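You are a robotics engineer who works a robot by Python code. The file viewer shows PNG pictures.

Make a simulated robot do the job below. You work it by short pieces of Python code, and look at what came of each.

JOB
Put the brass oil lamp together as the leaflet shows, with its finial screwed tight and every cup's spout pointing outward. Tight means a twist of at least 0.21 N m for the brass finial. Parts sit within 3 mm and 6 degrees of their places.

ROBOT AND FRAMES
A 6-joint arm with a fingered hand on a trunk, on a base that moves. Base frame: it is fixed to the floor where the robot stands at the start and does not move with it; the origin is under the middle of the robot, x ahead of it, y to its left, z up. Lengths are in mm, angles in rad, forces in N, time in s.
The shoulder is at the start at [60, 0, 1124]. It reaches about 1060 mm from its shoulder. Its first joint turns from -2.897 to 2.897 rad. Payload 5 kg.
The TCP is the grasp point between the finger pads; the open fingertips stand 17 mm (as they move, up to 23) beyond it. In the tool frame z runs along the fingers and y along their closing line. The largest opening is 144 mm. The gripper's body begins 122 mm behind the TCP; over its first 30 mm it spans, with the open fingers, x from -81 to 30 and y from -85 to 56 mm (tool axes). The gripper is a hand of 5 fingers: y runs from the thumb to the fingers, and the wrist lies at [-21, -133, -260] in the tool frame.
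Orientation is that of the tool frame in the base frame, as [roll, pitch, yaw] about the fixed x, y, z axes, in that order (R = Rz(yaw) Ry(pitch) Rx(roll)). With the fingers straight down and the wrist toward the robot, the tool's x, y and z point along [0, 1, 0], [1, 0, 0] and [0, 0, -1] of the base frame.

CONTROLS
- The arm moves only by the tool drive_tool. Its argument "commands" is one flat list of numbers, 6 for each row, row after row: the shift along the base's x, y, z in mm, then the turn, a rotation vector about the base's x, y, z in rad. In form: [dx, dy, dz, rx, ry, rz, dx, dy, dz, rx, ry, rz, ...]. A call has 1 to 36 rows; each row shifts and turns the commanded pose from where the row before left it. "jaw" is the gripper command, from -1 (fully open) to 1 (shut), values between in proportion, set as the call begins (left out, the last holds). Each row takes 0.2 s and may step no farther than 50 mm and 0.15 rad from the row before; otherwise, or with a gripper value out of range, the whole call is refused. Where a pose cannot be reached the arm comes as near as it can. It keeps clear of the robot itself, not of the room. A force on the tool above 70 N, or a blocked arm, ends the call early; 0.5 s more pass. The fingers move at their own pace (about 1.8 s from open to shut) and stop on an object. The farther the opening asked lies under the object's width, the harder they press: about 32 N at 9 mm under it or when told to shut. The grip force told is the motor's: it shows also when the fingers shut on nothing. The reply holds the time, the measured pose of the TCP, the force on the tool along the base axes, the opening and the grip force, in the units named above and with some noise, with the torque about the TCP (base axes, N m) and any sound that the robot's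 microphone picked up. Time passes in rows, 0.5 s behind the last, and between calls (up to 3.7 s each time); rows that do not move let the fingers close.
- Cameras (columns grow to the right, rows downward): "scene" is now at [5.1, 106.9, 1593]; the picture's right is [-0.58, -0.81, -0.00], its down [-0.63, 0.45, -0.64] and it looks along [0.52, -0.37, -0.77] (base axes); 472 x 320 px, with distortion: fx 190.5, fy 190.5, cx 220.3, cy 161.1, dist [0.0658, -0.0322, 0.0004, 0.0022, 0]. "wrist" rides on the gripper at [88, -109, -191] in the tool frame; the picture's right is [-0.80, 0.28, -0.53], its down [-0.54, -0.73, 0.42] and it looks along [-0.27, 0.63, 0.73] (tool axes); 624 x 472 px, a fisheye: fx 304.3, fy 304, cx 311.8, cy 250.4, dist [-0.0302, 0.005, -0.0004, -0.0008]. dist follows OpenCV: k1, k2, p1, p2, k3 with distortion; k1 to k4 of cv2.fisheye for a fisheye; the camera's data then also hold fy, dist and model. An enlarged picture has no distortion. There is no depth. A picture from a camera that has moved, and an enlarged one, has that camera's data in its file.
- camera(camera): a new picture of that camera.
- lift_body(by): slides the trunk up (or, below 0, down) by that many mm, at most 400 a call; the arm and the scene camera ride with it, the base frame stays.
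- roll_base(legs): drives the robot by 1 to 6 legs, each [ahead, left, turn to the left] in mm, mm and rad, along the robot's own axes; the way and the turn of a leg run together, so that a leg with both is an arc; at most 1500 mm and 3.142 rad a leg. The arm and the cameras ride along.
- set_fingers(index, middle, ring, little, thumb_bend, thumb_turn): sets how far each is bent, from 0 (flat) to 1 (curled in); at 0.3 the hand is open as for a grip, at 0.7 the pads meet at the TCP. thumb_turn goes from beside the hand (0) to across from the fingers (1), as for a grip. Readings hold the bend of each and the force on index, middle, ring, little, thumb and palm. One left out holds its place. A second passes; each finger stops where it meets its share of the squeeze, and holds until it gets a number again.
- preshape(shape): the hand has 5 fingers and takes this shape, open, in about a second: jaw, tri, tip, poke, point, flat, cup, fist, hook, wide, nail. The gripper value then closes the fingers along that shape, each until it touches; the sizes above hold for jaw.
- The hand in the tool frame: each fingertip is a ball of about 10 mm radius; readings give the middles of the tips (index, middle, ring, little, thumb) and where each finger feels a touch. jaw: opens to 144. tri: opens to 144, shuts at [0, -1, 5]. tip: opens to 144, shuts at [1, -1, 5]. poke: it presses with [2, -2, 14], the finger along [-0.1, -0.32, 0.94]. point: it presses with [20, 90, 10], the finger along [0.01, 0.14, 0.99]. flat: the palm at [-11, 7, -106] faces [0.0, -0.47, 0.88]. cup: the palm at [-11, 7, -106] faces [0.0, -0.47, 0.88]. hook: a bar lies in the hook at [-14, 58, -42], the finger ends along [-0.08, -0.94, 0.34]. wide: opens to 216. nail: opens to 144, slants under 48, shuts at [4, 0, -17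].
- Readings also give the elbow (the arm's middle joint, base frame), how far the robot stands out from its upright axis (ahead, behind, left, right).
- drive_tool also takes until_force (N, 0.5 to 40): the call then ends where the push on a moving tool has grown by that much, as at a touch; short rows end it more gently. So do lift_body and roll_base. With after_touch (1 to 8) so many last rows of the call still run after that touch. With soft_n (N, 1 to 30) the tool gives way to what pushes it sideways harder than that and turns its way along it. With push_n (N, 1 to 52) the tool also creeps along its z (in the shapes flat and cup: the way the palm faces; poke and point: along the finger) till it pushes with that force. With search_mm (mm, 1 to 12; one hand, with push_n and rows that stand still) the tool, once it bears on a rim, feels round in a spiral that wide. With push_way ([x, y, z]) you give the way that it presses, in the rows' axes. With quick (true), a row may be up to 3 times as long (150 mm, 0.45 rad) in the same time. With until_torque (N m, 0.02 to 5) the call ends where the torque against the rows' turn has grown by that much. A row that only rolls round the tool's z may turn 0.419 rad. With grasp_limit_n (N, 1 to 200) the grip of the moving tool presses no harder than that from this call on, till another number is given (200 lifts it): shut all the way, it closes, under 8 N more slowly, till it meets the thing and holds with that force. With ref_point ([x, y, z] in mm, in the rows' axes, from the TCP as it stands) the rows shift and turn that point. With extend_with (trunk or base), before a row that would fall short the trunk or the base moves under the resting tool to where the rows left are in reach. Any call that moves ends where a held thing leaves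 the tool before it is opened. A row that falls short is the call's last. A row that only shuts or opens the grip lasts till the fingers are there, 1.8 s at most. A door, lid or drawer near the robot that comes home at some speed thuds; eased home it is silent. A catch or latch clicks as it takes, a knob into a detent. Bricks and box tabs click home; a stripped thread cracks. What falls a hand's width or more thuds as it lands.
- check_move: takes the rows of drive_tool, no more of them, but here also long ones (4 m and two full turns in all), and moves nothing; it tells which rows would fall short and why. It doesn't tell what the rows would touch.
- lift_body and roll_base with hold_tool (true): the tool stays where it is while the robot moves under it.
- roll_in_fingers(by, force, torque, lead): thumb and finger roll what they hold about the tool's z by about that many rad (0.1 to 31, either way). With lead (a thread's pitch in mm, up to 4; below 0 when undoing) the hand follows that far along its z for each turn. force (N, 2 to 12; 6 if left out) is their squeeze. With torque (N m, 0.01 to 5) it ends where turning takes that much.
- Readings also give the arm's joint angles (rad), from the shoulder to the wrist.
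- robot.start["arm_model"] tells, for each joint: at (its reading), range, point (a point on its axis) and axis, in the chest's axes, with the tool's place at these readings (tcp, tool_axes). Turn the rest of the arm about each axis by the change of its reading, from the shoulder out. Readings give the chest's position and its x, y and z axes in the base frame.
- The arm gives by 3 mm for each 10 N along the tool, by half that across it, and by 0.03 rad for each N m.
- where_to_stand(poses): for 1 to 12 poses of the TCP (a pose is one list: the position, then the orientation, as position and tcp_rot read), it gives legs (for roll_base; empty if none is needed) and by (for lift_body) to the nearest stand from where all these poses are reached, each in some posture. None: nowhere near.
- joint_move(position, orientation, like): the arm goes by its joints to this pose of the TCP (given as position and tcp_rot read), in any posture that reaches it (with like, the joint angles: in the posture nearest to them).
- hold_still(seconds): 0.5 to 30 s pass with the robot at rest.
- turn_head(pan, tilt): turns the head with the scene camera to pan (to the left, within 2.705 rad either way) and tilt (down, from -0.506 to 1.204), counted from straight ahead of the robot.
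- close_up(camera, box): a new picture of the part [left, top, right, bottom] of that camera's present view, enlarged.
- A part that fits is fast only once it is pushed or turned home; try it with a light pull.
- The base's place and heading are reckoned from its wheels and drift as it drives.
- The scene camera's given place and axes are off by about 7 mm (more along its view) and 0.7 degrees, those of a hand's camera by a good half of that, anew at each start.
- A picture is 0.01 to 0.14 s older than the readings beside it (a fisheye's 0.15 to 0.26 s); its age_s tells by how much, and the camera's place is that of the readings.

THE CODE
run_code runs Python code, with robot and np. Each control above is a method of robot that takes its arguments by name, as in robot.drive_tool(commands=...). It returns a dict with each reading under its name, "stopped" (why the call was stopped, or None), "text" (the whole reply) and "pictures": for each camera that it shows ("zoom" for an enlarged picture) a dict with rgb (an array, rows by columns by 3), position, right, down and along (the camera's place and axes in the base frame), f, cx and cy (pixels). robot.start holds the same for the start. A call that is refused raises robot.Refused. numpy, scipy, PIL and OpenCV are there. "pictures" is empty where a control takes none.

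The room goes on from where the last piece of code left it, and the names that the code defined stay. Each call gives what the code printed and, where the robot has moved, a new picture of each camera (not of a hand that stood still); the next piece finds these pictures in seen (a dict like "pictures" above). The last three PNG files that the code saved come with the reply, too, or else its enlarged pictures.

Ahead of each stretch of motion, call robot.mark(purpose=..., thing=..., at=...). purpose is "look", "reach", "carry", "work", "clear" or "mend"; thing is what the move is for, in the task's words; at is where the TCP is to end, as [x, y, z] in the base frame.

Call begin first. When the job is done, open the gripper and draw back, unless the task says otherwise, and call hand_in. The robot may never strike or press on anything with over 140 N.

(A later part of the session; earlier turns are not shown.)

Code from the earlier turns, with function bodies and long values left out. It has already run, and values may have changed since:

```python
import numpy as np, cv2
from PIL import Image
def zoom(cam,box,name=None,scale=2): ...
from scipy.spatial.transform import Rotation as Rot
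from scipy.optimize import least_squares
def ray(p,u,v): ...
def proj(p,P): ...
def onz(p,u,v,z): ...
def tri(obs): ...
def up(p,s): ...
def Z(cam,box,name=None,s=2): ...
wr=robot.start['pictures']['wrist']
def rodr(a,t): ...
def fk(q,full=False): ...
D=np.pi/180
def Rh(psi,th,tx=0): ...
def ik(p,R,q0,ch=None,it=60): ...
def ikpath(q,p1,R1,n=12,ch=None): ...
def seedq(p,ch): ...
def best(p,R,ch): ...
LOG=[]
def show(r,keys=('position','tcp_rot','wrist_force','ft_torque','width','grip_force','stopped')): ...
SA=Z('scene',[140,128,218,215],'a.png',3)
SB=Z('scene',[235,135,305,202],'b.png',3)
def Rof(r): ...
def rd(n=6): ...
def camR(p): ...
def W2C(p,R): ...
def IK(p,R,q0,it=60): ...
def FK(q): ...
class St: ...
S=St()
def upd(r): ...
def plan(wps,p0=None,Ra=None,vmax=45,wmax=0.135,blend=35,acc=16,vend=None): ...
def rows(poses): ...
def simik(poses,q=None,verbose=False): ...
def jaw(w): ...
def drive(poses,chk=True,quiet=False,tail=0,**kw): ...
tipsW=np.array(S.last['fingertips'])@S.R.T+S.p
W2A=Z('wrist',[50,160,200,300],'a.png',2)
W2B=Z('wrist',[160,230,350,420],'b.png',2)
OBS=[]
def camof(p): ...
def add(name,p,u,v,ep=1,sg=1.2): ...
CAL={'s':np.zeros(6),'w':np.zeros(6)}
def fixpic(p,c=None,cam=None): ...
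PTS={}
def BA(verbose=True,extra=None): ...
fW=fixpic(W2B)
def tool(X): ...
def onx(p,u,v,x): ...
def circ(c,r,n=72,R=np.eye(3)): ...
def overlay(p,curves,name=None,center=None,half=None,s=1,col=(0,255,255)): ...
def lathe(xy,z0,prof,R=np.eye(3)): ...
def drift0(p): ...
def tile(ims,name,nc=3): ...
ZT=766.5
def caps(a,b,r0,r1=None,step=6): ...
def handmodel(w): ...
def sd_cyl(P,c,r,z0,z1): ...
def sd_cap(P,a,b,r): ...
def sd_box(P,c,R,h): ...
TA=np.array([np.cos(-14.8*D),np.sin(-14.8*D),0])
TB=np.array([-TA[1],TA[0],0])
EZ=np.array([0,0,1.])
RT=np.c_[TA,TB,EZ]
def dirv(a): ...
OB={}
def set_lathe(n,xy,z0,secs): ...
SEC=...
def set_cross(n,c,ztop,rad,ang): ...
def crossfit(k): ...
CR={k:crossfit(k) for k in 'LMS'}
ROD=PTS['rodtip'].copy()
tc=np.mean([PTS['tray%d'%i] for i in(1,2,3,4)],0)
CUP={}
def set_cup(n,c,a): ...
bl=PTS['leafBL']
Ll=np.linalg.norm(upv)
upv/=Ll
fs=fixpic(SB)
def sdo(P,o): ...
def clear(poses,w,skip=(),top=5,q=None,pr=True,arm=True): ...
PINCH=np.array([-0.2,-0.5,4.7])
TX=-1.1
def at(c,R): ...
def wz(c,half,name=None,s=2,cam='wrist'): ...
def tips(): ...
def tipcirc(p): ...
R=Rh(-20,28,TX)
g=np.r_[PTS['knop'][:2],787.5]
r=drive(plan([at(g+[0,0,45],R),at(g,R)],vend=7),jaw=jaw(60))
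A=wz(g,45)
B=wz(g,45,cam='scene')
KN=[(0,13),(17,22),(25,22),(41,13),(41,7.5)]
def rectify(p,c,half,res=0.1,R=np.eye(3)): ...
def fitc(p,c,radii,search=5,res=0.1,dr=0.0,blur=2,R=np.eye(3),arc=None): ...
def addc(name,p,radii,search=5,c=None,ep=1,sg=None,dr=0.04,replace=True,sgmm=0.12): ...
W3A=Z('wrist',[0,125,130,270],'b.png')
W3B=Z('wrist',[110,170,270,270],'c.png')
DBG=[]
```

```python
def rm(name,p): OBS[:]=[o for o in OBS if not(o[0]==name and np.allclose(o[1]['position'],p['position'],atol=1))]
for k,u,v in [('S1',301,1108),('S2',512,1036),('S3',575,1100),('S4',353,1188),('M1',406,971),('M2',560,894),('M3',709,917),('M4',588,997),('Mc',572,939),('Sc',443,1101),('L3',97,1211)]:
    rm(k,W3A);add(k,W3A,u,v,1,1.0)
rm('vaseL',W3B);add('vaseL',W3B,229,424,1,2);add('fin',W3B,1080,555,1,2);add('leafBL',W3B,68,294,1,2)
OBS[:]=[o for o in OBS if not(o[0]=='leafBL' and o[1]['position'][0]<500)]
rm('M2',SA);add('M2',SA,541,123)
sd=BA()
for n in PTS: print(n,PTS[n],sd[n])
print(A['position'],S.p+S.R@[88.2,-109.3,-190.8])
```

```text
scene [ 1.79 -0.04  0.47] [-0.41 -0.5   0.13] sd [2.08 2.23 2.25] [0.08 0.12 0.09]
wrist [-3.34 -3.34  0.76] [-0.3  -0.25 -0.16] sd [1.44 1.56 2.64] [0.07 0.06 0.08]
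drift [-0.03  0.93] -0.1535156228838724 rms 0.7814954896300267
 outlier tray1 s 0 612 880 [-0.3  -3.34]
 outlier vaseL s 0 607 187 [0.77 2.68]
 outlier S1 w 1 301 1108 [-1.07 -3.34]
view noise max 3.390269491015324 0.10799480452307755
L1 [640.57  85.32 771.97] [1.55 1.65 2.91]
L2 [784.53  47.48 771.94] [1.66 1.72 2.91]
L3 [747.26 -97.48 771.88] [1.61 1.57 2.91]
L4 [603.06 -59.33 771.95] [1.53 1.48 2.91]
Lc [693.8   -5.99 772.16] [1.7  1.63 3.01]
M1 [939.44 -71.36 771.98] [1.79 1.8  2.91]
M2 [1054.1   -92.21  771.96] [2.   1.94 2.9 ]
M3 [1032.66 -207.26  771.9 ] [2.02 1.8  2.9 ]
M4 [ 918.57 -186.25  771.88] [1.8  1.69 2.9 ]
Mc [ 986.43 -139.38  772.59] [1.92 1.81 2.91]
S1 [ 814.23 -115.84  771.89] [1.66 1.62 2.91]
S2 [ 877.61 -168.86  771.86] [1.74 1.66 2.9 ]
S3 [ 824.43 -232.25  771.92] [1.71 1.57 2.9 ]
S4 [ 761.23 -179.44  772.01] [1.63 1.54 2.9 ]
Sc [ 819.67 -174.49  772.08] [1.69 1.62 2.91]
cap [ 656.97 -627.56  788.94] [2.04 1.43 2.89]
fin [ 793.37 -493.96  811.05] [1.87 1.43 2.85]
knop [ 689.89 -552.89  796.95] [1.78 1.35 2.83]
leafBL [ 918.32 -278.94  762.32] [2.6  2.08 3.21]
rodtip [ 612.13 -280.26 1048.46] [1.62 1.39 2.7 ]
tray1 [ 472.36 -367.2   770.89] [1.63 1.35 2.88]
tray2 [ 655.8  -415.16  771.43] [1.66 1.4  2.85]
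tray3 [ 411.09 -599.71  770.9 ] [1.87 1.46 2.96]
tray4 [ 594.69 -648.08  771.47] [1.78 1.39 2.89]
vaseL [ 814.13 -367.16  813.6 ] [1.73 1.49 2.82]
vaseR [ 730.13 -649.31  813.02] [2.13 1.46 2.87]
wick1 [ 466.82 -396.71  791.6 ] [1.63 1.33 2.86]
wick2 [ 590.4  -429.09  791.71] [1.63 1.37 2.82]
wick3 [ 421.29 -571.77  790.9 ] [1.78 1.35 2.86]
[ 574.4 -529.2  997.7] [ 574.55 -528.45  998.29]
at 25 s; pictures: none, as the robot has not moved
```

```python
VN={}
def BA(verbose=True,extra=None,vt=0.5,vr=0.001,sel=None):
    O=[o for o in OBS if sel is None or sel(o)]
    names=sorted({o[0] for o in O}); names=[n for n in names if len({tuple(np.round(o[1]['position']/20)) for o in O if o[0]==n})>=2]
    ob=[o for o in O if o[0] in names]
    X0=np.array([PTS[n] if n in PTS else tri([(o[1],o[2],o[3]) for o in ob if o[0]==n])[0] for n in names])
    keys=[];ki=[]
    for o in ob:
        m=[i for i,k in enumerate(keys) if np.linalg.norm(k-o[1]['position'])<0.8]
        if not m: keys.append(o[1]['position']);m=[len(keys)-1]
        ki.append(m[0])
    ni=np.array([names.index(o[0]) for o in ob]);ki=np.array(ki)
    Rs=np.array([(lambda U,s,V:U@V)(*np.linalg.svd(camR(o[1]))) for o in ob]);Ps=np.array([o[1]['position'] for o in ob])
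    isw=np.array([o[4]=='w' for o in ob]);ep0=np.array([o[5]==0 for o in ob])
    uv=np.array([[(o[2]-o[1]['cx'])/o[1]['f'],(o[3]-o[1]['cy'])/o[1]['f']] for o in ob]);wt=np.array([o[1]['f']/o[6] for o in ob])
    nk=len(keys)
    def unpack(x): return x[:6],x[6:12],x[12:15],x[15:15+6*nk].reshape(nk,6),x[15+6*nk:].reshape(-1,3)
    def res(x,only=False):
        cs,cw,dr,vn,X=unpack(x)
        c=np.where(isw[:,None],cw,cs)+vn[ki]
        Y=X[ni].copy(); Y[ep0]=(Y[ep0]-[84,-165,0])@rodr([0,0,1],dr[2]).T+[84+dr[0],-165+dr[1],0]
        loc=np.einsum('nji,nj->ni',Rs,Y-Ps)-c[:,:3]
        loc=Rot.from_rotvec(c[:,3:]).inv().apply(loc)
        e=(loc[:,:2]/loc[:,2:]-uv)*wt[:,None]
        if only: return e
        e=e/(1+(e/2.5)**2)**.25
        pr=[cs/np.r_[5,5,7,[.008]*3],cw/np.r_[3,3,4,[.005]*3],dr/[5,5,.008],(vn/np.r_[[vt]*3,[vr]*3]).ravel()]
        cz=[X[names.index(n),2] for n in names if n[0] in 'LMS' and len(n)==2 and n[1] in '1234']
        if cz: pr.append((np.array(cz)-np.mean(cz))/0.15)
        if extra: pr.append(extra(dict(zip(names,X)),cs,cw))
        return np.r_[e.ravel(),np.concatenate(pr)]
    x0=np.r_[CAL['s'],CAL['w'],np.zeros(3+6*nk),X0.ravel()]
    so=least_squares(res,x0,x_scale='jac')
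    cs,cw,dr,vn,X=unpack(so.x);CAL['s']=cs;CAL['w']=cw
    for n,x in zip(names,X): PTS[n]=x
    cov=np.linalg.pinv(so.jac.T@so.jac);sd=np.sqrt(np.diag(cov))
    e=res(so.x,True)
    if verbose:
        print('scene',cs[:3],cs[3:]/D,'sd',sd[:3],sd[3:6]/D);print('wrist',cw[:3],cw[3:]/D,'sd',sd[6:9],sd[9:12]/D);print('drift',dr[:2],dr[2]/D,'rms',np.sqrt((e**2).mean()),'cost',so.cost)
        for o,ee in zip(ob,e):
            if np.abs(ee).max()>2.5: print(' outlier',o[0],o[4],o[5],o[2],o[3],ee)
        for i,k in enumerate(keys):
            Rk=Rs[list(ki).index(i)];print('  view',k,(ki==i).sum(),'world dt',Rk@vn[i,:3],'dr',Rk@vn[i,3:]/D)
    return dict(zip(names,sd[15+6*nk:].reshape(-1,3)))
for vt,vr in[(.15,.0003),(1,.002),(3,.004)]:
    sd=BA(vt=vt,vr=vr);print(PTS['knop'],PTS['L1'],PTS['rodtip'],sd['knop']);print()
```

```text
scene [ 2.2   1.84 -2.88] [-0.37 -0.53  0.07] sd [1.86 2.1  2.13] [0.08 0.11 0.08]
wrist [-4.34 -3.23 -1.12] [-0.29 -0.17 -0.25] sd [1.27 1.48 2.54] [0.06 0.06 0.08]
drift [0.87 1.15] -0.1773995414189356 rms 1.164624299185553 cost 217.04176783260652
 outlier tray1 s 0 612 880 [-0.28 -3.88]
 outlier wick2 s 0 537 548 [ 2.78 -1.01]
 outlier vaseL s 0 607 187 [0.38 2.85]
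 outlier knop w 1 948 684 [-4.82  2.07]
 outlier tray4 w 1 1197 595 [-5.68 -0.22]
 outlier S4 w 1 375.2596249257108 946.7928293257188 [2.5  0.25]
 outlier M1 w 1 390.7675779270844 480.5417656014255 [2.81 2.63]
 outlier M2 w 1 636.231191233554 299.51508167653435 [0.59 3.29]
 outlier M3 w 1 909.9059021847614 361.95735401549024 [-0.2  3.5]
 outlier S1 w 1 301 1108 [-2.69 -4.18]
 outlier S2 w 1 512 1036 [-2.64 -2.76]
 outlier S3 w 1 575 1100 [-2.31 -2.63]
 outlier M1 w 1 406 971 [-1.11 -2.78]
  view [   5.1  106.9 1593. ] 26 world dt [ 0.01 -0.02  0.04] dr [-0.01 -0.   -0.  ]
  view [-176.1 -361.1 1267.6] 26 world dt [-0.01  0.02 -0.08] dr [0.   0.01 0.  ]
  view [ 138.6  -39.5 1593.1] 28 world dt [-0.03 -0.01 -0.03] dr [ 0.    0.01 -0.  ]
  view [-177.6 -474.  1266.8] 25 world dt [-0.13  0.03  0.1 ] dr [ 0.01 -0.02  0.02]
  view [ 566.6 -542.1 1140. ] 19 world dt [-0.   -0.23 -0.84] dr [-0.1   0.07 -0.03]
  view [ 574.4 -529.2  997.7] 15 world dt [0.16 0.18 0.83] dr [ 0.07 -0.06  0.01]
  view [ 142.3  -40.2 1593. ] 1 world dt [ 0.01  0.02 -0.01] dr [ 0.01 -0.    0.  ]
[ 687.51 -551.58  798.64] [638.05  86.86 772.41] [ 609.69 -278.82 1049.51] [1.69 1.18 2.63]

scene [1.92 0.37 1.87] [-0.31 -0.28  0.05] sd [2.44 2.7  3.11] [0.12 0.15 0.14]
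wrist [-1.91 -3.87 -1.55] [-0.37 -0.13 -0.21] sd [2.03 2.29 3.24] [0.09 0.1  0.13]
drift [-1.27  0.48] -0.08667243313390346 rms 0.6424356589062246 cost 64.57403689690429
 outlier tray1 s 0 612 880 [-0.42 -2.97]
 outlier vaseL s 0 607 187 [0.65 2.51]
 outlier S1 w 1 301 1108 [-0.25 -2.5 ]
  view [   5.1  106.9 1593. ] 26 world dt [ 0.12 -0.11  0.25] dr [-0.01  0.01  0.02]
  view [-176.1 -361.1 1267.6] 26 world dt [-0.07  0.09 -0.7 ] dr [-0.06 -0.   -0.  ]
  view [ 138.6  -39.5 1593.1] 28 world dt [-0.17 -0.03 -0.27] dr [ 0.02 -0.   -0.02]
  view [-177.6 -474.  1266.8] 25 world dt [-0.56  0.55  0.22] dr [-0.04 -0.08 -0.02]
  view [ 566.6 -542.1 1140. ] 19 world dt [ 0.97  0.58 -2.19] dr [-0.09  0.14  0.02]
  view [ 574.4 -529.2  997.7] 15 world dt [-0.3  -1.13  2.71] dr [ 0.17 -0.04  0.07]
  view [ 142.3  -40.2 1593. ] 1 world dt [ 0.01  0.04 -0.02] dr [0.01 0.   0.01]
[ 686.67 -554.88  801.47] [637.2   80.15 775.97] [ 609.33 -282.09 1051.28] [2.97 2.17 3.2 ]

scene [2.18 1.46 2.76] [-0.22 -0.18  0.05] sd [3.32 3.26 4.14] [0.17 0.2  0.21]
wrist [-0.9  -2.38 -1.75] [-0.37 -0.07 -0.17] sd [2.5  2.58 3.51] [0.13 0.15 0.17]
drift [-0.88 -0.18] -0.04754060270532748 rms 0.6157436390758246 cost 52.39275795330629
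 outlier tray1 s 0 612 880 [-0.49 -2.61]
 outlier knop w 1 948 684 [-0.12  2.54]
  view [   5.1  106.9 1593. ] 26 world dt [ 0.43 -0.93  0.03] dr [0.03 0.02 0.05]
  view [-176.1 -361.1 1267.6] 26 world dt [-0.11  0.99 -1.46] dr [-0.11 -0.01 -0.  ]
  view [ 138.6  -39.5 1593.1] 28 world dt [-0.84  0.11 -0.6 ] dr [ 0.03 -0.01 -0.02]
  view [-177.6 -474.  1266.8] 25 world dt [-1.29  2.12 -0.05] dr [-0.09 -0.09 -0.06]
  view [ 566.6 -542.1 1140. ] 19 world dt [ 1.78 -0.27 -1.59] dr [-0.04  0.22  0.08]
  view [ 574.4 -529.2  997.7] 15 world dt [ 0.19 -2.09  3.84] dr [0.19 0.04 0.12]
  view [ 142.3  -40.2 1593. ] 1 world dt [-0.15  0.07 -0.15] dr [ 0.01  0.02 -0.  ]
[ 685.68 -556.88  801.5 ] [636.13  77.94 776.05] [ 608.03 -283.4  1051.16] [3.87 3.19 3.94]
at 25 s; pictures: none, as the robot has not moved
```

```python
r=robot.hold_still(seconds=0.6);upd(r);show(r)
A2=wz(g,45);B2=wz(g,45,cam='scene');W3A2=Z('wrist',[0,125,130,270]);W3B2=Z('wrist',[110,170,270,270])
print(A['position'],A2['position'],A['along'],A2['along'],A['f'],A2['f'])
def shift(a,b,box):
    x0,y0,x1,y1=box;ga=cv2.cvtColor(a['rgb'],cv2.COLOR_RGB2GRAY)[y0:y1,x0:x1].astype(np.float32);gb=cv2.cvtColor(b['rgb'],cv2.COLOR_RGB2GRAY)[y0:y1,x0:x1].astype(np.float32)
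    return cv2.phaseCorrelate(ga,gb)
print(shift(W3B,W3B2,(100,340,500,780)),shift(W3A,W3A2,(250,850,750,1240)),W3B['f'])
```

```text
{'position': [684.9, -555.8, 790.9], 'tcp_rot': [3.121, -0.493, 1.224], 'wrist_force': [0.4, -0.1, -0.1], 'ft_torque': [-0.01, 0.01, 0.0], 'width': 60.5, 'grip_force': 0.1, 'stopped': None}
[ 574.4 -529.2  997.7] [ 574.3 -528.8  998.1] [ 0.64 -0.12 -0.76] [ 0.64 -0.12 -0.76] 3192.4 3152.8
((0.5384962143824907, -0.5072356833763365), 0.06137616458468967) ((3.578771534270629, -3.216291294033198), -0.0245996875) 1825.8
at 26 s; pictures: scene, wrist, 058_zoom.png, 059_zoom.png, 060_zoom.png
```

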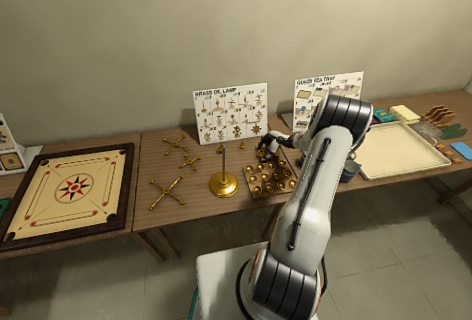

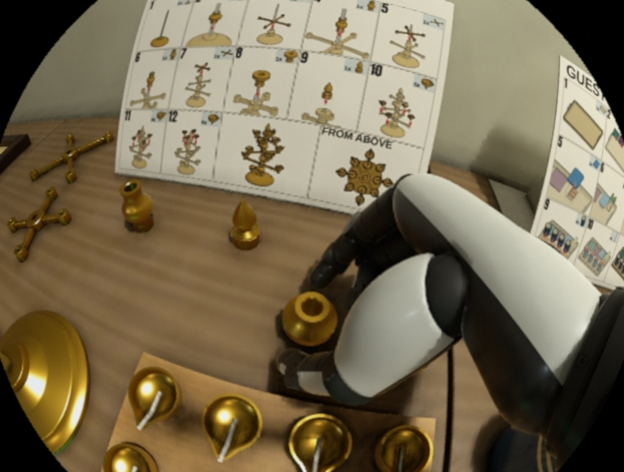

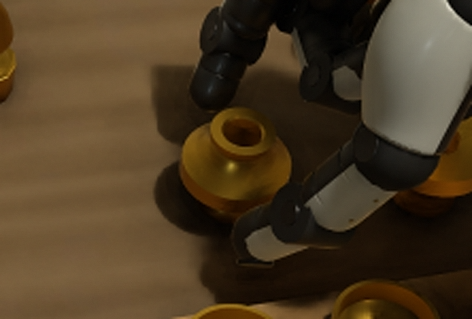

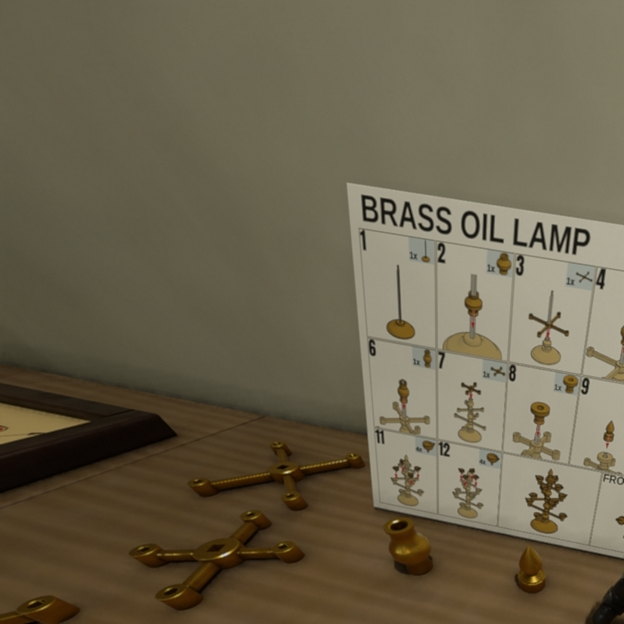

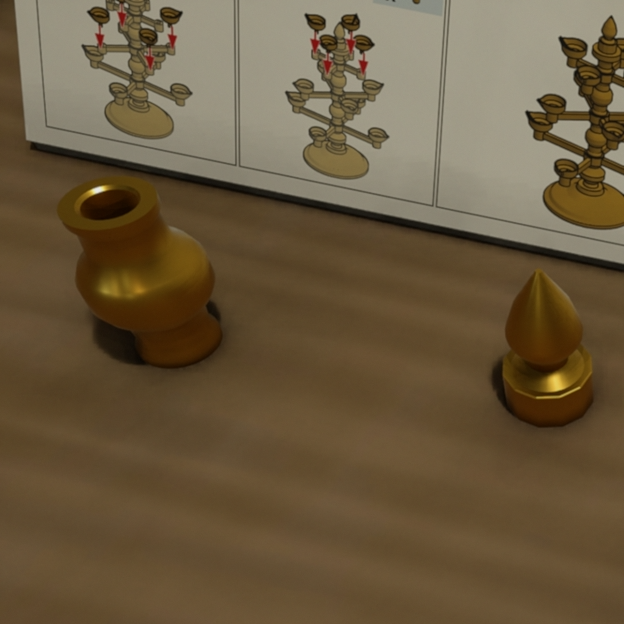

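```python
OBS[:]=[o for o in OBS if np.linalg.norm(o[1]['position']-[574.4,-529.2,997.7])>2 and np.linalg.norm(o[1]['position']-[566.6,-542.1,1140])>2]
for k,u,v in [('S1',291,1099),('S2',504,1029),('S3',566,1092),('S4',343,1178),('M1',398,964),('M2',553,888),('M3',703,911),('M4',580,990)]: add(k,W3A2,u,v,1,2)
add('vaseL',W3B2,218,406,1,3);add('fin',W3B2,1076,542,1,3)
sd=BA(verbose=False,vt=.3,vr=.0005)
DBG=[]
print(addc('knop',A2,[12.7,8.2],6,dr=.03),addc('knop',B2,[13,7.7],4),addc('vaseL',W3B2,[12.7,8.2],3,dr=.03))
for n in['S1','S2','S3','S4','M1','M3','M4']: print(n,addc(n,W3A2,[9.4,3.8],3.5,sg=1.3))
tile(DBG,'a.png',5)
sd=BA(vt=.3,vr=.0005)
for n in PTS: print(n,PTS[n],sd[n])
Image.fromarray(W3B2['rgb']).save('b.png')
```

```text
(array([ 687.69, -554.6 ,  798.35]), np.float64(1.0375)) (array([ 689.07, -553.39,  798.35]), np.float64(0.9975)) (array([ 812.89, -366.69,  815.  ]), np.float64(1.0375))
S1 (array([ 809.71, -117.29,  774.41]), np.float64(1.0275))
S2 (array([ 872.4 , -169.83,  774.41]), np.float64(0.995))
S3 (array([ 819.63, -233.53,  774.46]), np.float64(0.9975))
S4 (array([ 757.43, -181.02,  774.47]), np.float64(1.0075))
M1 (array([935.7 , -72.01, 774.47]), np.float64(1.0175))
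M3 (array([1029.83, -208.58,  774.43]), np.float64(0.95))
M4 (array([ 914.02, -187.41,  774.44]), np.float64(1.0225))
scene [ 0.98 -0.23  1.7 ] [-0.4  -0.29  0.08] sd [2.1  2.37 2.59] [0.1  0.13 0.1 ]
wrist [-2.4  -2.43 -1.44] [-0.28 -0.19 -0.16] sd [1.55 1.84 2.94] [0.07 0.07 0.1 ]
drift [-1.37  0.53] -0.1033443278450974 rms 0.5905180624509481 cost 40.91769060594184
 outlier tray1 s 0 612 880 [-0.35 -2.86]
  view [   5.1  106.9 1593. ] 26 world dt [ 0.   -0.01  0.09] dr [-0.01 -0.    0.  ]
  view [-176.1 -361.1 1267.6] 26 world dt [ 0.    0.01 -0.24] dr [-0.02  0.03 -0.  ]
  view [ 138.6  -39.5 1593.1] 28 world dt [-0.    0.01 -0.09] dr [ 0.01  0.   -0.  ]
  view [-177.6 -474.  1266.8] 25 world dt [-0.02  0.02  0.19] dr [ 0.   -0.03  0.  ]
  view [ 574.3 -528.8  998.1] 11 world dt [ 0.02 -0.03  0.05] dr [ 0.01 -0.    0.  ]
  view [ 142.2  -40.1 1593. ] 1 world dt [-0. -0. -0.] dr [ 0.  0. -0.]
L1 [637.    81.69 776.27] [2.09 1.79 2.97]
L2 [779.75  43.9  776.25] [2.2  1.86 2.97]
L3 [742.34 -99.98 776.24] [2.15 1.71 2.96]
L4 [599.64 -61.96 776.23] [2.04 1.62 2.96]
Lc [689.94  -8.97 776.2 ] [2.18 1.76 3.06]
M1 [933.74 -74.69 776.27] [2.35 1.92 2.96]
M2 [1047.01  -95.46  776.27] [2.59 2.04 2.96]
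M3 [1026.11 -209.93  776.19] [2.56 1.91 2.96]
M4 [ 912.54 -188.53  776.21] [2.34 1.81 2.96]
Mc [ 979.59 -142.16  777.09] [2.71 1.91 3.07]
S1 [ 809.17 -118.52  776.21] [2.19 1.75 2.96]
S2 [ 871.85 -171.15  776.23] [2.27 1.78 2.96]
S3 [ 819.67 -234.16  776.26] [2.23 1.7  2.96]
S4 [ 757.24 -181.86  776.24] [2.15 1.67 2.96]
Sc [ 816.44 -176.86  775.53] [2.39 1.74 3.05]
cap [ 654.03 -628.24  792.43] [2.49 1.54 3.01]
fin [ 789.48 -494.9   814.64] [2.4  1.56 2.95]
knop [ 686.42 -553.87  800.68] [2.24 1.49 2.94]
Traceback (most recent call last):
  File "code27", line 11, in <module>
    for n in PTS: print(n,PTS[n],sd[n])
                                 ~~^^^
KeyError: 'leafBL'
at 26 s; pictures: a.png
```

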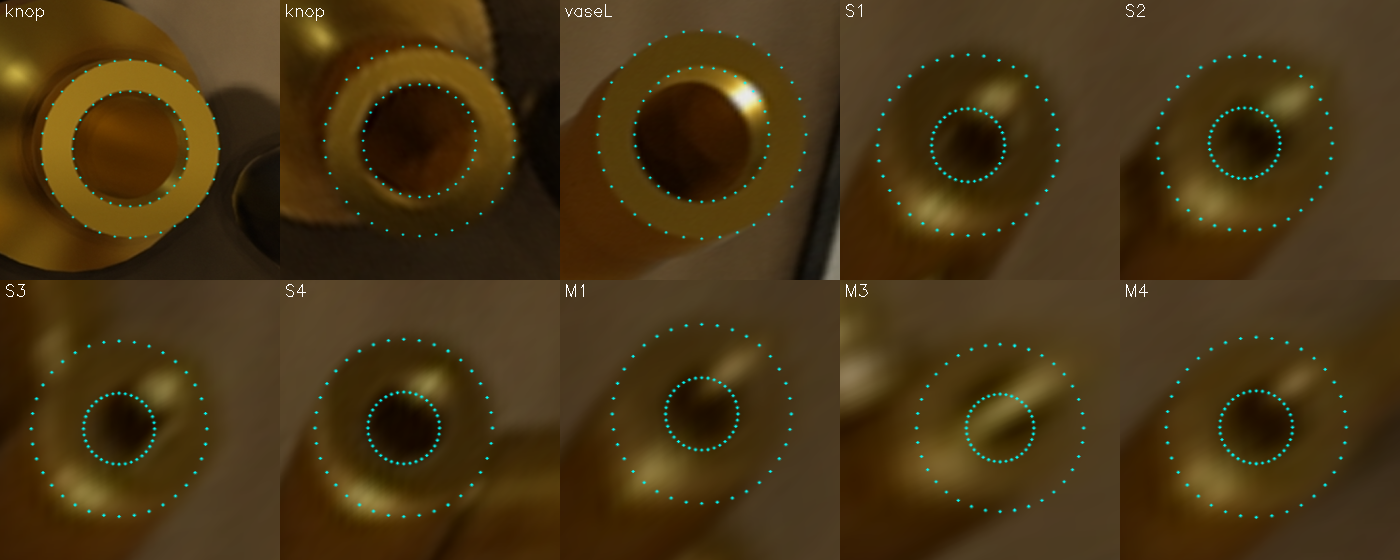

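```python
MR=np.array([[-0.795,-0.5437,-0.2692],[0.284,-0.7255,0.6268],[-0.536,0.4219,0.7313]]);MR=(lambda U,s,V:U@V)(*np.linalg.svd(MR))
print(S.R.T@camR(A2),S.R.T@(A2['position']-S.p))
T=tips()
Aw=wz(T[0],22);Bs=wz(T.mean(0),55,cam='scene')
ims=[overlay(Aw,tipcirc(Aw)+[[T[0]]],center=T[0],half=22,s=600),overlay(Bs,tipcirc(Bs)+[[T[0]]],center=T[0],half=22,s=600),overlay(A2,tipcirc(A2)+[[T[1]]],center=T[1],half=22,s=600),overlay(Bs,tipcirc(Bs)+[[T[1]]],center=T[1],half=22,s=600)]
ims=[np.clip(255*(i/255.)**.6,0,255).astype(np.uint8) for i in ims]
tile(ims,'a.png',2)
ZT=PTS['knop'][2]-41
tile([overlay(p,lathe(PTS['knop'],ZT,KN),center=np.r_[PTS['knop'][:2],ZT+20],half=35,s=700) for p in(A2,B2)],'b.png',2)
print(S.last['fingertips'],T)
```

```text
[[-0.8  -0.54 -0.27]
 [ 0.28 -0.73  0.63]
 [-0.54  0.42  0.73]] [  87.32 -109.29 -190.59]
[[1.1, 39.0, 4.8], [-11.9, -5.0, -66.6], [-35.7, -10.2, -78.3], [-52.7, -11.8, -86.4], [-0.6, -41.5, 3.9]] [[ 722.64 -566.4   787.9 ]
 [ 646.54 -540.11  786.43]]
at 26 s; pictures: a.png, b.png
```

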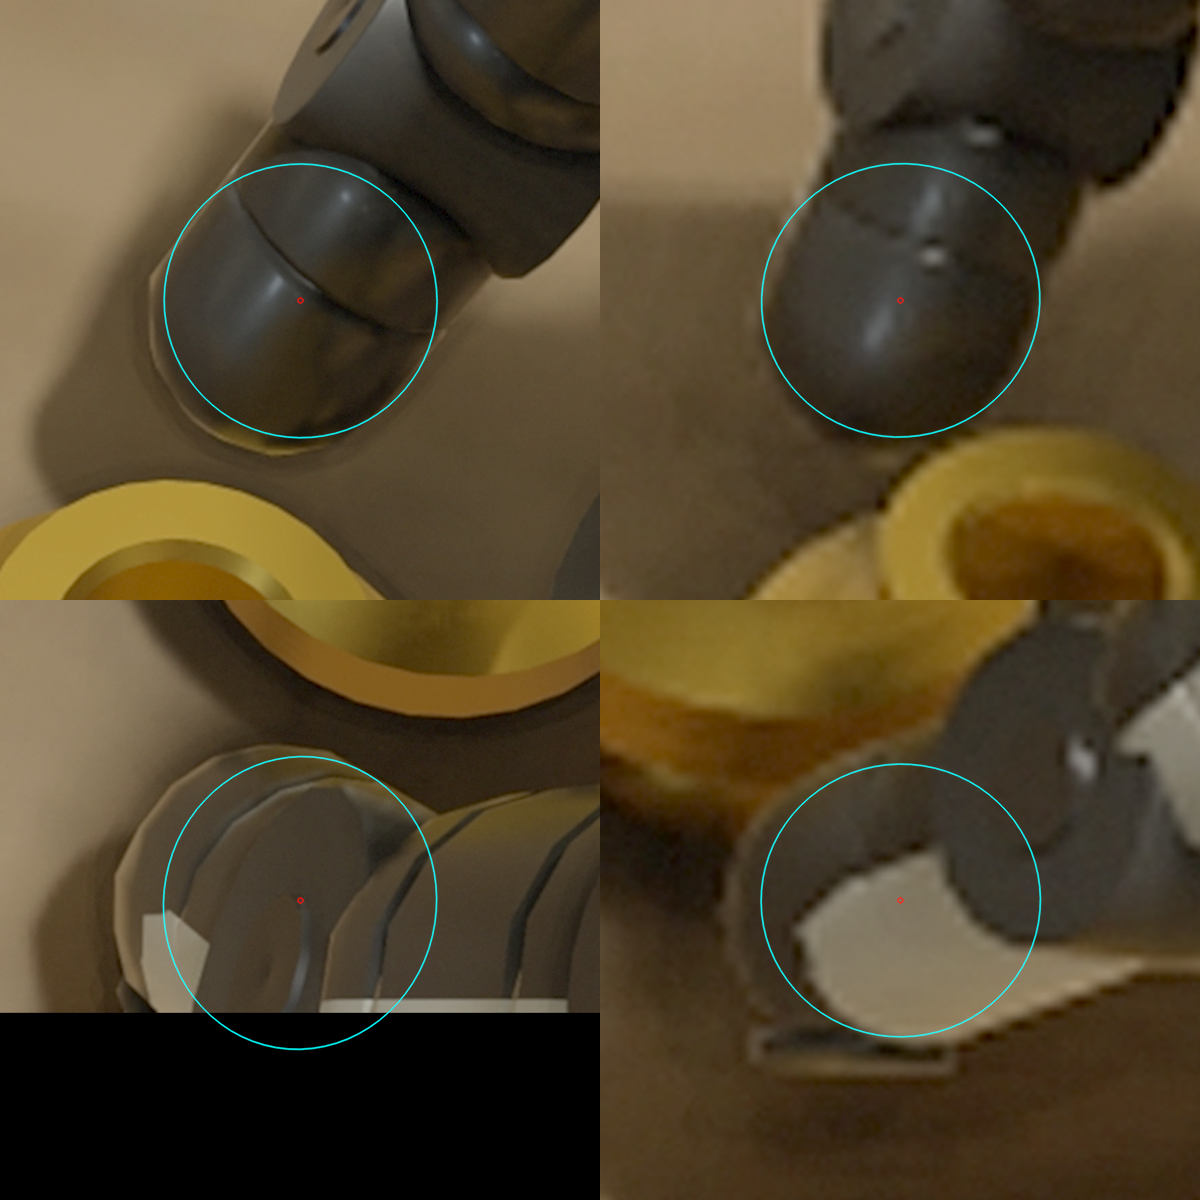

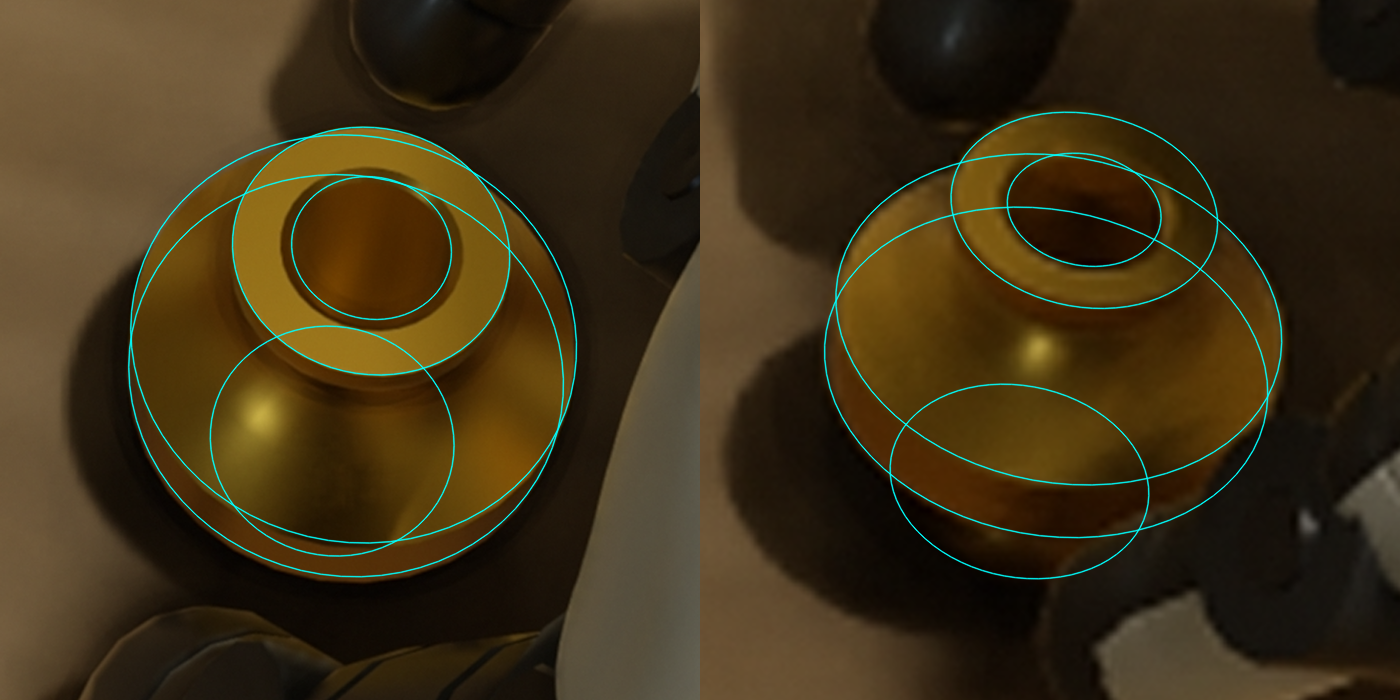

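```python
ZT=760.0
def rebuild():
    global CR
    for k in 'LMS':
        if k in OB and k in ONTABLE:
            CR[k]=crossfit(k);set_cross(k,CR[k][0],CR[k][0][2],CR[k][1],CR[k][2])
    for n,s_ in [('knop','knop'),('vaseL','vase'),('vaseR','vase'),('cap','cap'),('fin','fin')]:
        if n in ONTABLE: set_lathe(n,PTS[n],ZT,SEC[s_])
    ROD[:]=PTS['rodtip']
    OB['rod']=[('cyl',ROD[:2].copy(),7,ZT,ROD[2])];OB['foot']=[('cyl',ROD[:2].copy(),r_,ZT,ZT+h) for r_,h in[(75,15),(60,22),(36,33),(22,43)]]
    OB['table']=[('box',np.r_[ROD[:2],0]+TA*150+[0,0,ZT-20],RT,np.array([300,2000,20]))]
    tc=np.mean([PTS['tray%d'%i] for i in(1,2,3,4)],0);OB['tray']=[('box',tc-[0,0,7],RT,np.array([94,120,7]))]
    for (i,j) in CUP:
        if 'cup%d%d'%(i,j) in OB and not CUPFIX: CUP[i,j]=tc+TA*(i-1)*63.5+TB*(1.5-j)*60+[0,0,18];set_cup('cup%d%d'%(i,j),CUP[i,j],165.2)
CUPFIX=False;ONTABLE={'L','M','S','knop','vaseL','vaseR','cap','fin'};rebuild()
def step(dp,n=None,dR=None,tail=0,**kw):
    """small straight move from the present command"""
    dp=np.array(dp,float);n=n or max(1,int(np.ceil(np.linalg.norm(dp)/8)))
    rv=np.zeros(3) if dR is None else np.array(dR)
    rw=np.vstack([np.tile(np.r_[dp,rv]/n,(n,1)),np.zeros((tail,6))])
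    r=robot.drive_tool(commands=rw.ravel().tolist(),**kw);upd(r);show(r);return r
def grip(j,n=1,**kw):
    r=robot.drive_tool(commands=[0.]*6*n,jaw=j,**kw);upd(r);show(r);print('  tips',r['fingertips'][0],r['fingertips'][4],'ff',r['finger forces']);return r
g=np.r_[PTS['knop'][:2],780.5]
r=step(g-tips().mean(0),2);print(tips(),tips().mean(0)-g)
```

```text
{'position': [684.7, -559.2, 786.7], 'tcp_rot': [3.12, -0.492, 1.224], 'wrist_force': [-0.1, 0.3, -0.5], 'ft_torque': [-0.02, -0.01, 0.02], 'width': 60.5, 'grip_force': 0.1, 'stopped': None}
[[ 722.43 -569.82  783.73]
 [ 646.35 -543.49  782.19]] [-2.03 -2.78  2.46]
at 27 s; pictures: scene, wrist
```

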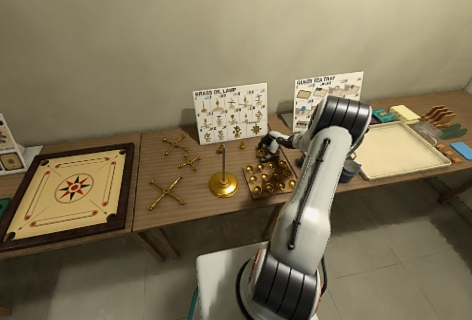

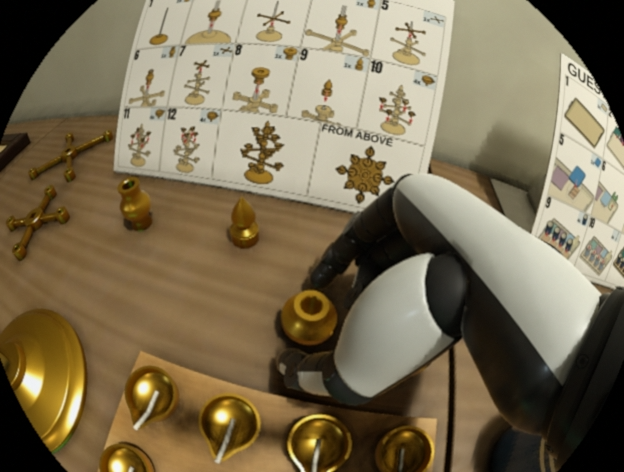

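```python
print([l['joint angles'] for l in LOG[-4:]]);print([l['chest position'] for l in LOG[-4:]])
d=g-tips().mean(0);r=step(d*0.8,1,tail=1);print(tips().mean(0)-g, r['joint angles'],r['chest position'])
```

```text
[[0.66, 0.679, 0.0, 1.56, 0.75, 1.035, -1.45], [0.646, 0.906, 0.0, 1.583, 1.11, 0.84, -1.691], [0.646, 0.904, 0.0, 1.585, 1.112, 0.838, -1.693], [0.646, 0.92, 0.0, 1.571, 1.114, 0.84, -1.695]]
[[87.2, -169.1, 1123.9], [87.4, -169.3, 1123.9], [87.3, -169.3, 1123.9], [87.3, -169.3, 1123.9]]
{'position': [687.7, -555.4, 783.4], 'tcp_rot': [3.12, -0.492, 1.224], 'wrist_force': [0.1, 0.7, 0.1], 'ft_torque': [-0.01, -0.03, -0.01], 'width': 60.5, 'grip_force': 0.0, 'stopped': None}
[ 0.97  1.02 -0.84] [0.641, 0.925, 0.0, 1.571, 1.122, 0.834, -1.698] [87.4, -169.2, 1123.9]
at 27 s; pictures: scene, wrist
```

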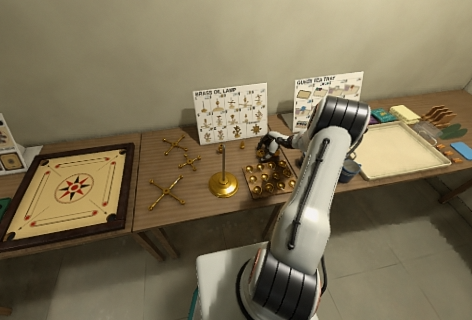

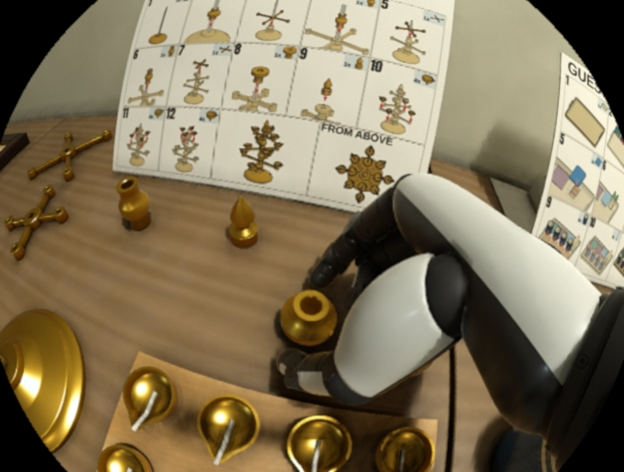

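```python
def settle(t=0.5):
    r=robot.hold_still(seconds=t);upd(r);return r
show(settle())
A3=wz(g,40)
X,d,k=fitc(A3,PTS['knop'],[13,8.45],4,dr=.03);print(X,k,PTS['knop'],A3['position'],A2['position'])
print(tips().mean(0)-g,S.last['joint angles'])
Image.fromarray(d).save('a.png')
```

```text
{'position': [688.1, -555.3, 783.3], 'tcp_rot': [3.119, -0.493, 1.227], 'wrist_force': [0.6, 0.0, 0.3], 'ft_torque': [0.01, 0.03, -0.02], 'width': 60.5, 'grip_force': 0.0, 'stopped': None}
[ 686.36 -553.27  800.68] 1.0037500000000001 [ 686.42 -553.87  800.68] [ 578.2 -527.5  989.8] [ 574.3 -528.8  998.1]
[ 1.37  1.12 -0.94] [0.639, 0.923, 0.0, 1.573, 1.126, 0.833, -1.7]
at 28 s; pictures: scene, wrist, a.png
```

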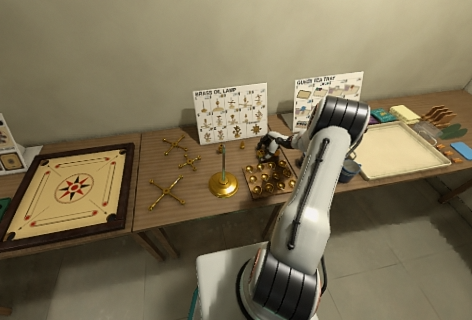

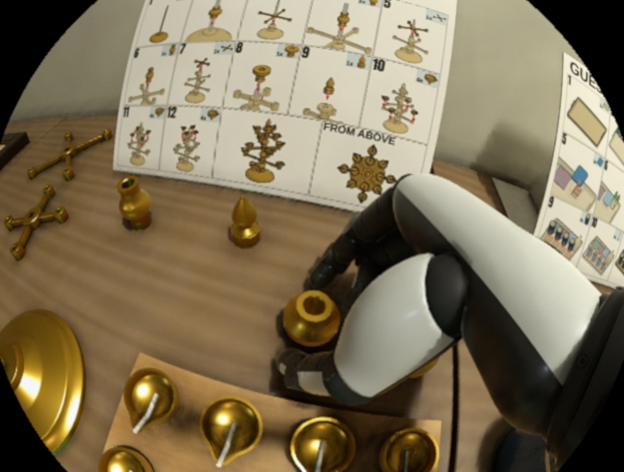

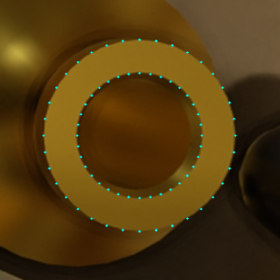

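```python
r=grip(1.0,2,grasp_limit_n=10);print(r['text'])
A4=wz(g,40);B4=wz(g,40,cam='scene')
X,d,k=fitc(A4,PTS['knop'],[13,8.45],4,dr=.03);print(X,k,tips(),tips().mean(0))
tile([overlay(p,lathe(X,ZT,KN)+tipcirc(p),center=g,half=40,s=700) for p in(A4,B4)],'a.png',2)
```

```text
{'position': [687.8, -555.2, 783.2], 'tcp_rot': [3.122, -0.493, 1.222], 'wrist_force': [-0.4, 0.0, -0.1], 'ft_torque': [0.02, 0.01, -0.01], 'width': 36.2, 'grip_force': 10.0, 'stopped': None}
  tips [0.4, 26.2, 5.9] [-0.3, -30.3, 4.6] ff [8.7, 0.1, 0.0, 0.0, 9.0, 0.1]
time_s: 29.6
position: [687.8, -555.2, 783.2]
tcp_rot: [3.122, -0.493, 1.222]
wrist_force: [-0.4, 0.0, -0.1]
mean force: [-0.03, -0.07, 0.03]
ft_torque: [0.02, 0.01, -0.01]
width: 36.2
grip_force: 10.0
shape: tip
bend: [0.6, 0.96, 0.98, 0.99, 0.59, 1.0]
finger forces: [8.7, 0.1, 0.0, 0.0, 9.0, 0.1]
fingertips: [[0.4, 26.2, 5.9], [-11.6, -5.2, -73.5], [-35.3, -10.1, -84.9], [-51.0, -10.6, -93.0], [-0.3, -30.3, 4.6]]
touch: [[1.0, 18.9, 4.7], -, -, -, [-0.5, -22.1, 3.9]]
joint angles: [0.641, 0.923, 0.0, 1.573, 1.124, 0.833, -1.698]
elbow: [335.8, -421.9, 1306.1]
joints allow a turn about the tool's z of: [0.524, -1.222]
trunk travel left (down, up): [-533.0, 57.0]
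robot x, y, heading: [84.1, -165.4, -0.252]
stands out: [742.0, 319.0, 319.0, 415.0]
chest position: [87.3, -169.3, 1123.9]
chest axes: [[0.9675, -0.2529, -0.0013], [0.2529, 0.9675, 0.0007], [0.0011, -0.001, 1.0]]
head pan, tilt: [-0.201, 0.881]
[ 685.52 -553.43  800.68] 1.00375 [[ 713.52 -561.47  778.65]
 [ 660.16 -542.82  778.48]] [ 686.84 -552.14  778.56]
at 30 s; pictures: scene, wrist, a.png
```

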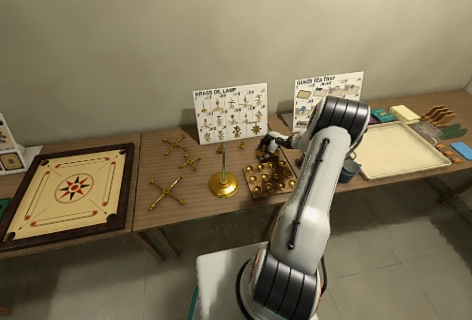

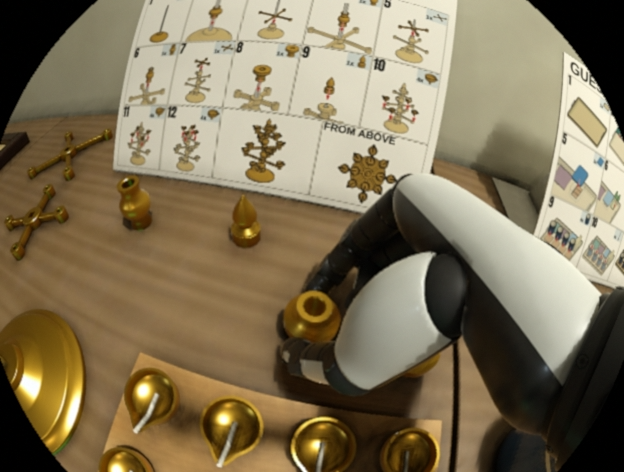

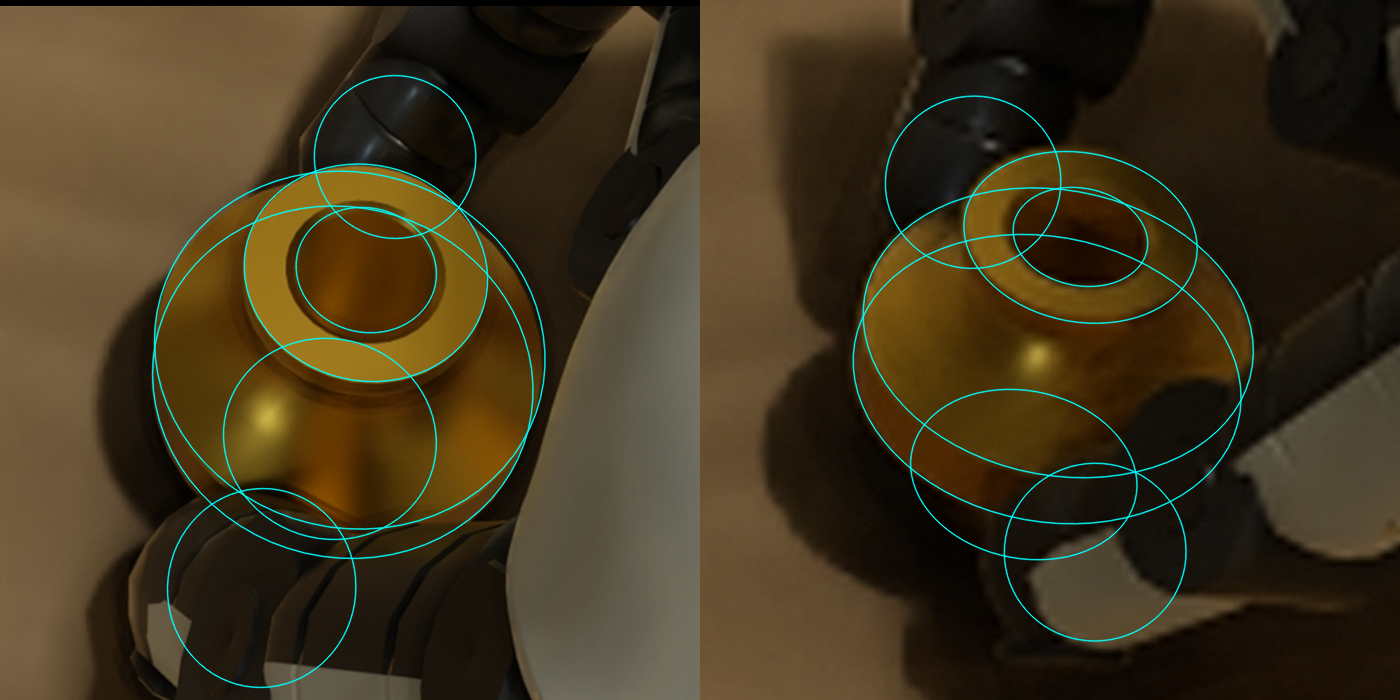

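```python
MP=[]
def orth(M): U,s,V=np.linalg.svd(M);return U@V
def pose(n=True):
    """noise-free tool pose from the wrist picture's pose"""
    global MR,MT
    p=robot.camera(camera='wrist')['pictures']['wrist'];C=orth(camR(p))
    if n and (not MP or MP[-1][2]!=S.last['time_s']):
        Rr=Rof(S.last);MP.append((Rr.T@C,C.T@(p['position']-np.array(S.last['position'])),S.last['time_s']))
        MR=orth(np.mean([m[0] for m in MP],0));MT=MR@np.mean([m[1] for m in MP],0)
    R=C@MR.T;S.R=R;S.p=p['position']-R@MT
    return S.p,S.R
for p_,l in[(wr,robot.start),(A2,LOG[2]),(A3,LOG[5])]:
    Rr=Rof(l);C=orth(camR(p_));MP.append((Rr.T@C,C.T@(p_['position']-np.array(l['position'])),-1))
print(pose(),MT,[ (MR@m[1]).round(2) for m in MP])
HELD={'top':S.R.T@(X-S.p),'up':S.R.T@EZ,'h':41};print(HELD)
ONTABLE.discard('knop');OB.pop('knop')
R30=Rh(30,28,TX)
v=np.r_[ROD[:2],1088]+45*dirv(-60)
ps=plan([(S.p+[0,0,90],S.R),at(v+[8,-45,-15],R30),at(v,R30)],blend=60);simik(ps,verbose=True);clear(ps,42)
robot.mark(purpose='carry',thing='wide brass spacer (step 2)',at=[ROD[0],ROD[1],825])
r=drive(ps,tail=2);print(r['touch'],r['finger forces'],r['mean force'])
pose();print(S.p-ps[-1][0])
A=wz(ROD+[10,-15,0],60,'a.png');B=wz(ROD+[10,-15,10],60,'b.png',cam='scene')
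```

```text
(array([ 687.95, -555.06,  782.5 ]), array([[ 0.3 ,  0.94,  0.18],
       [ 0.83, -0.35,  0.44],
       [ 0.47,  0.02, -0.88]])) [  87.89 -108.94 -190.27] [array([  88.59, -108.79, -191.41]), array([  87.42, -109.24, -190.57]), array([  87.82, -108.88, -189.54]), array([  87.72, -108.86, -189.57])]
{'top': array([  9.23,  -2.53, -15.74]), 'up': array([ 0.47,  0.02, -0.88]), 'h': 41}
rows 12 err 0.000 smin 0.264 q5 range 0.83 1.67 maxdq 0.13 qend [ 0.38  0.36  0.    1.64  0.32  1.64 -1.75]
clear [(5.0, 'cap', 'curled', 0), (8.4, 'table', 'ttip', 0), (11.6, 'vaseR', 'curled', 0), (19.9, 'cup22', 'thumb', 0), (21.5, 'tray', 'ttip', 0)]
{'position': [633.8, -323.4, 1092.9], 'tcp_rot': [3.122, -0.491, 2.09], 'wrist_force': [-1.0, -0.1, -2.3], 'ft_torque': [-0.01, -0.01, 0.0], 'width': 36.2, 'grip_force': 10.2, 'stopped': None}
  err [-0.01 -1.62  0.65] [ 0.12  0.05 -0.26]
[[0.4, 18.8, 5.4], None, None, None, [-0.1, -21.6, 3.4]] [9.1, 0.1, 0.0, 0.0, 9.1, 0.0] [0.22, -0.1, -1.8]
[ 0.37 -1.11  0.97]
at 33 s; pictures: scene, wrist, a.png, b.png
```

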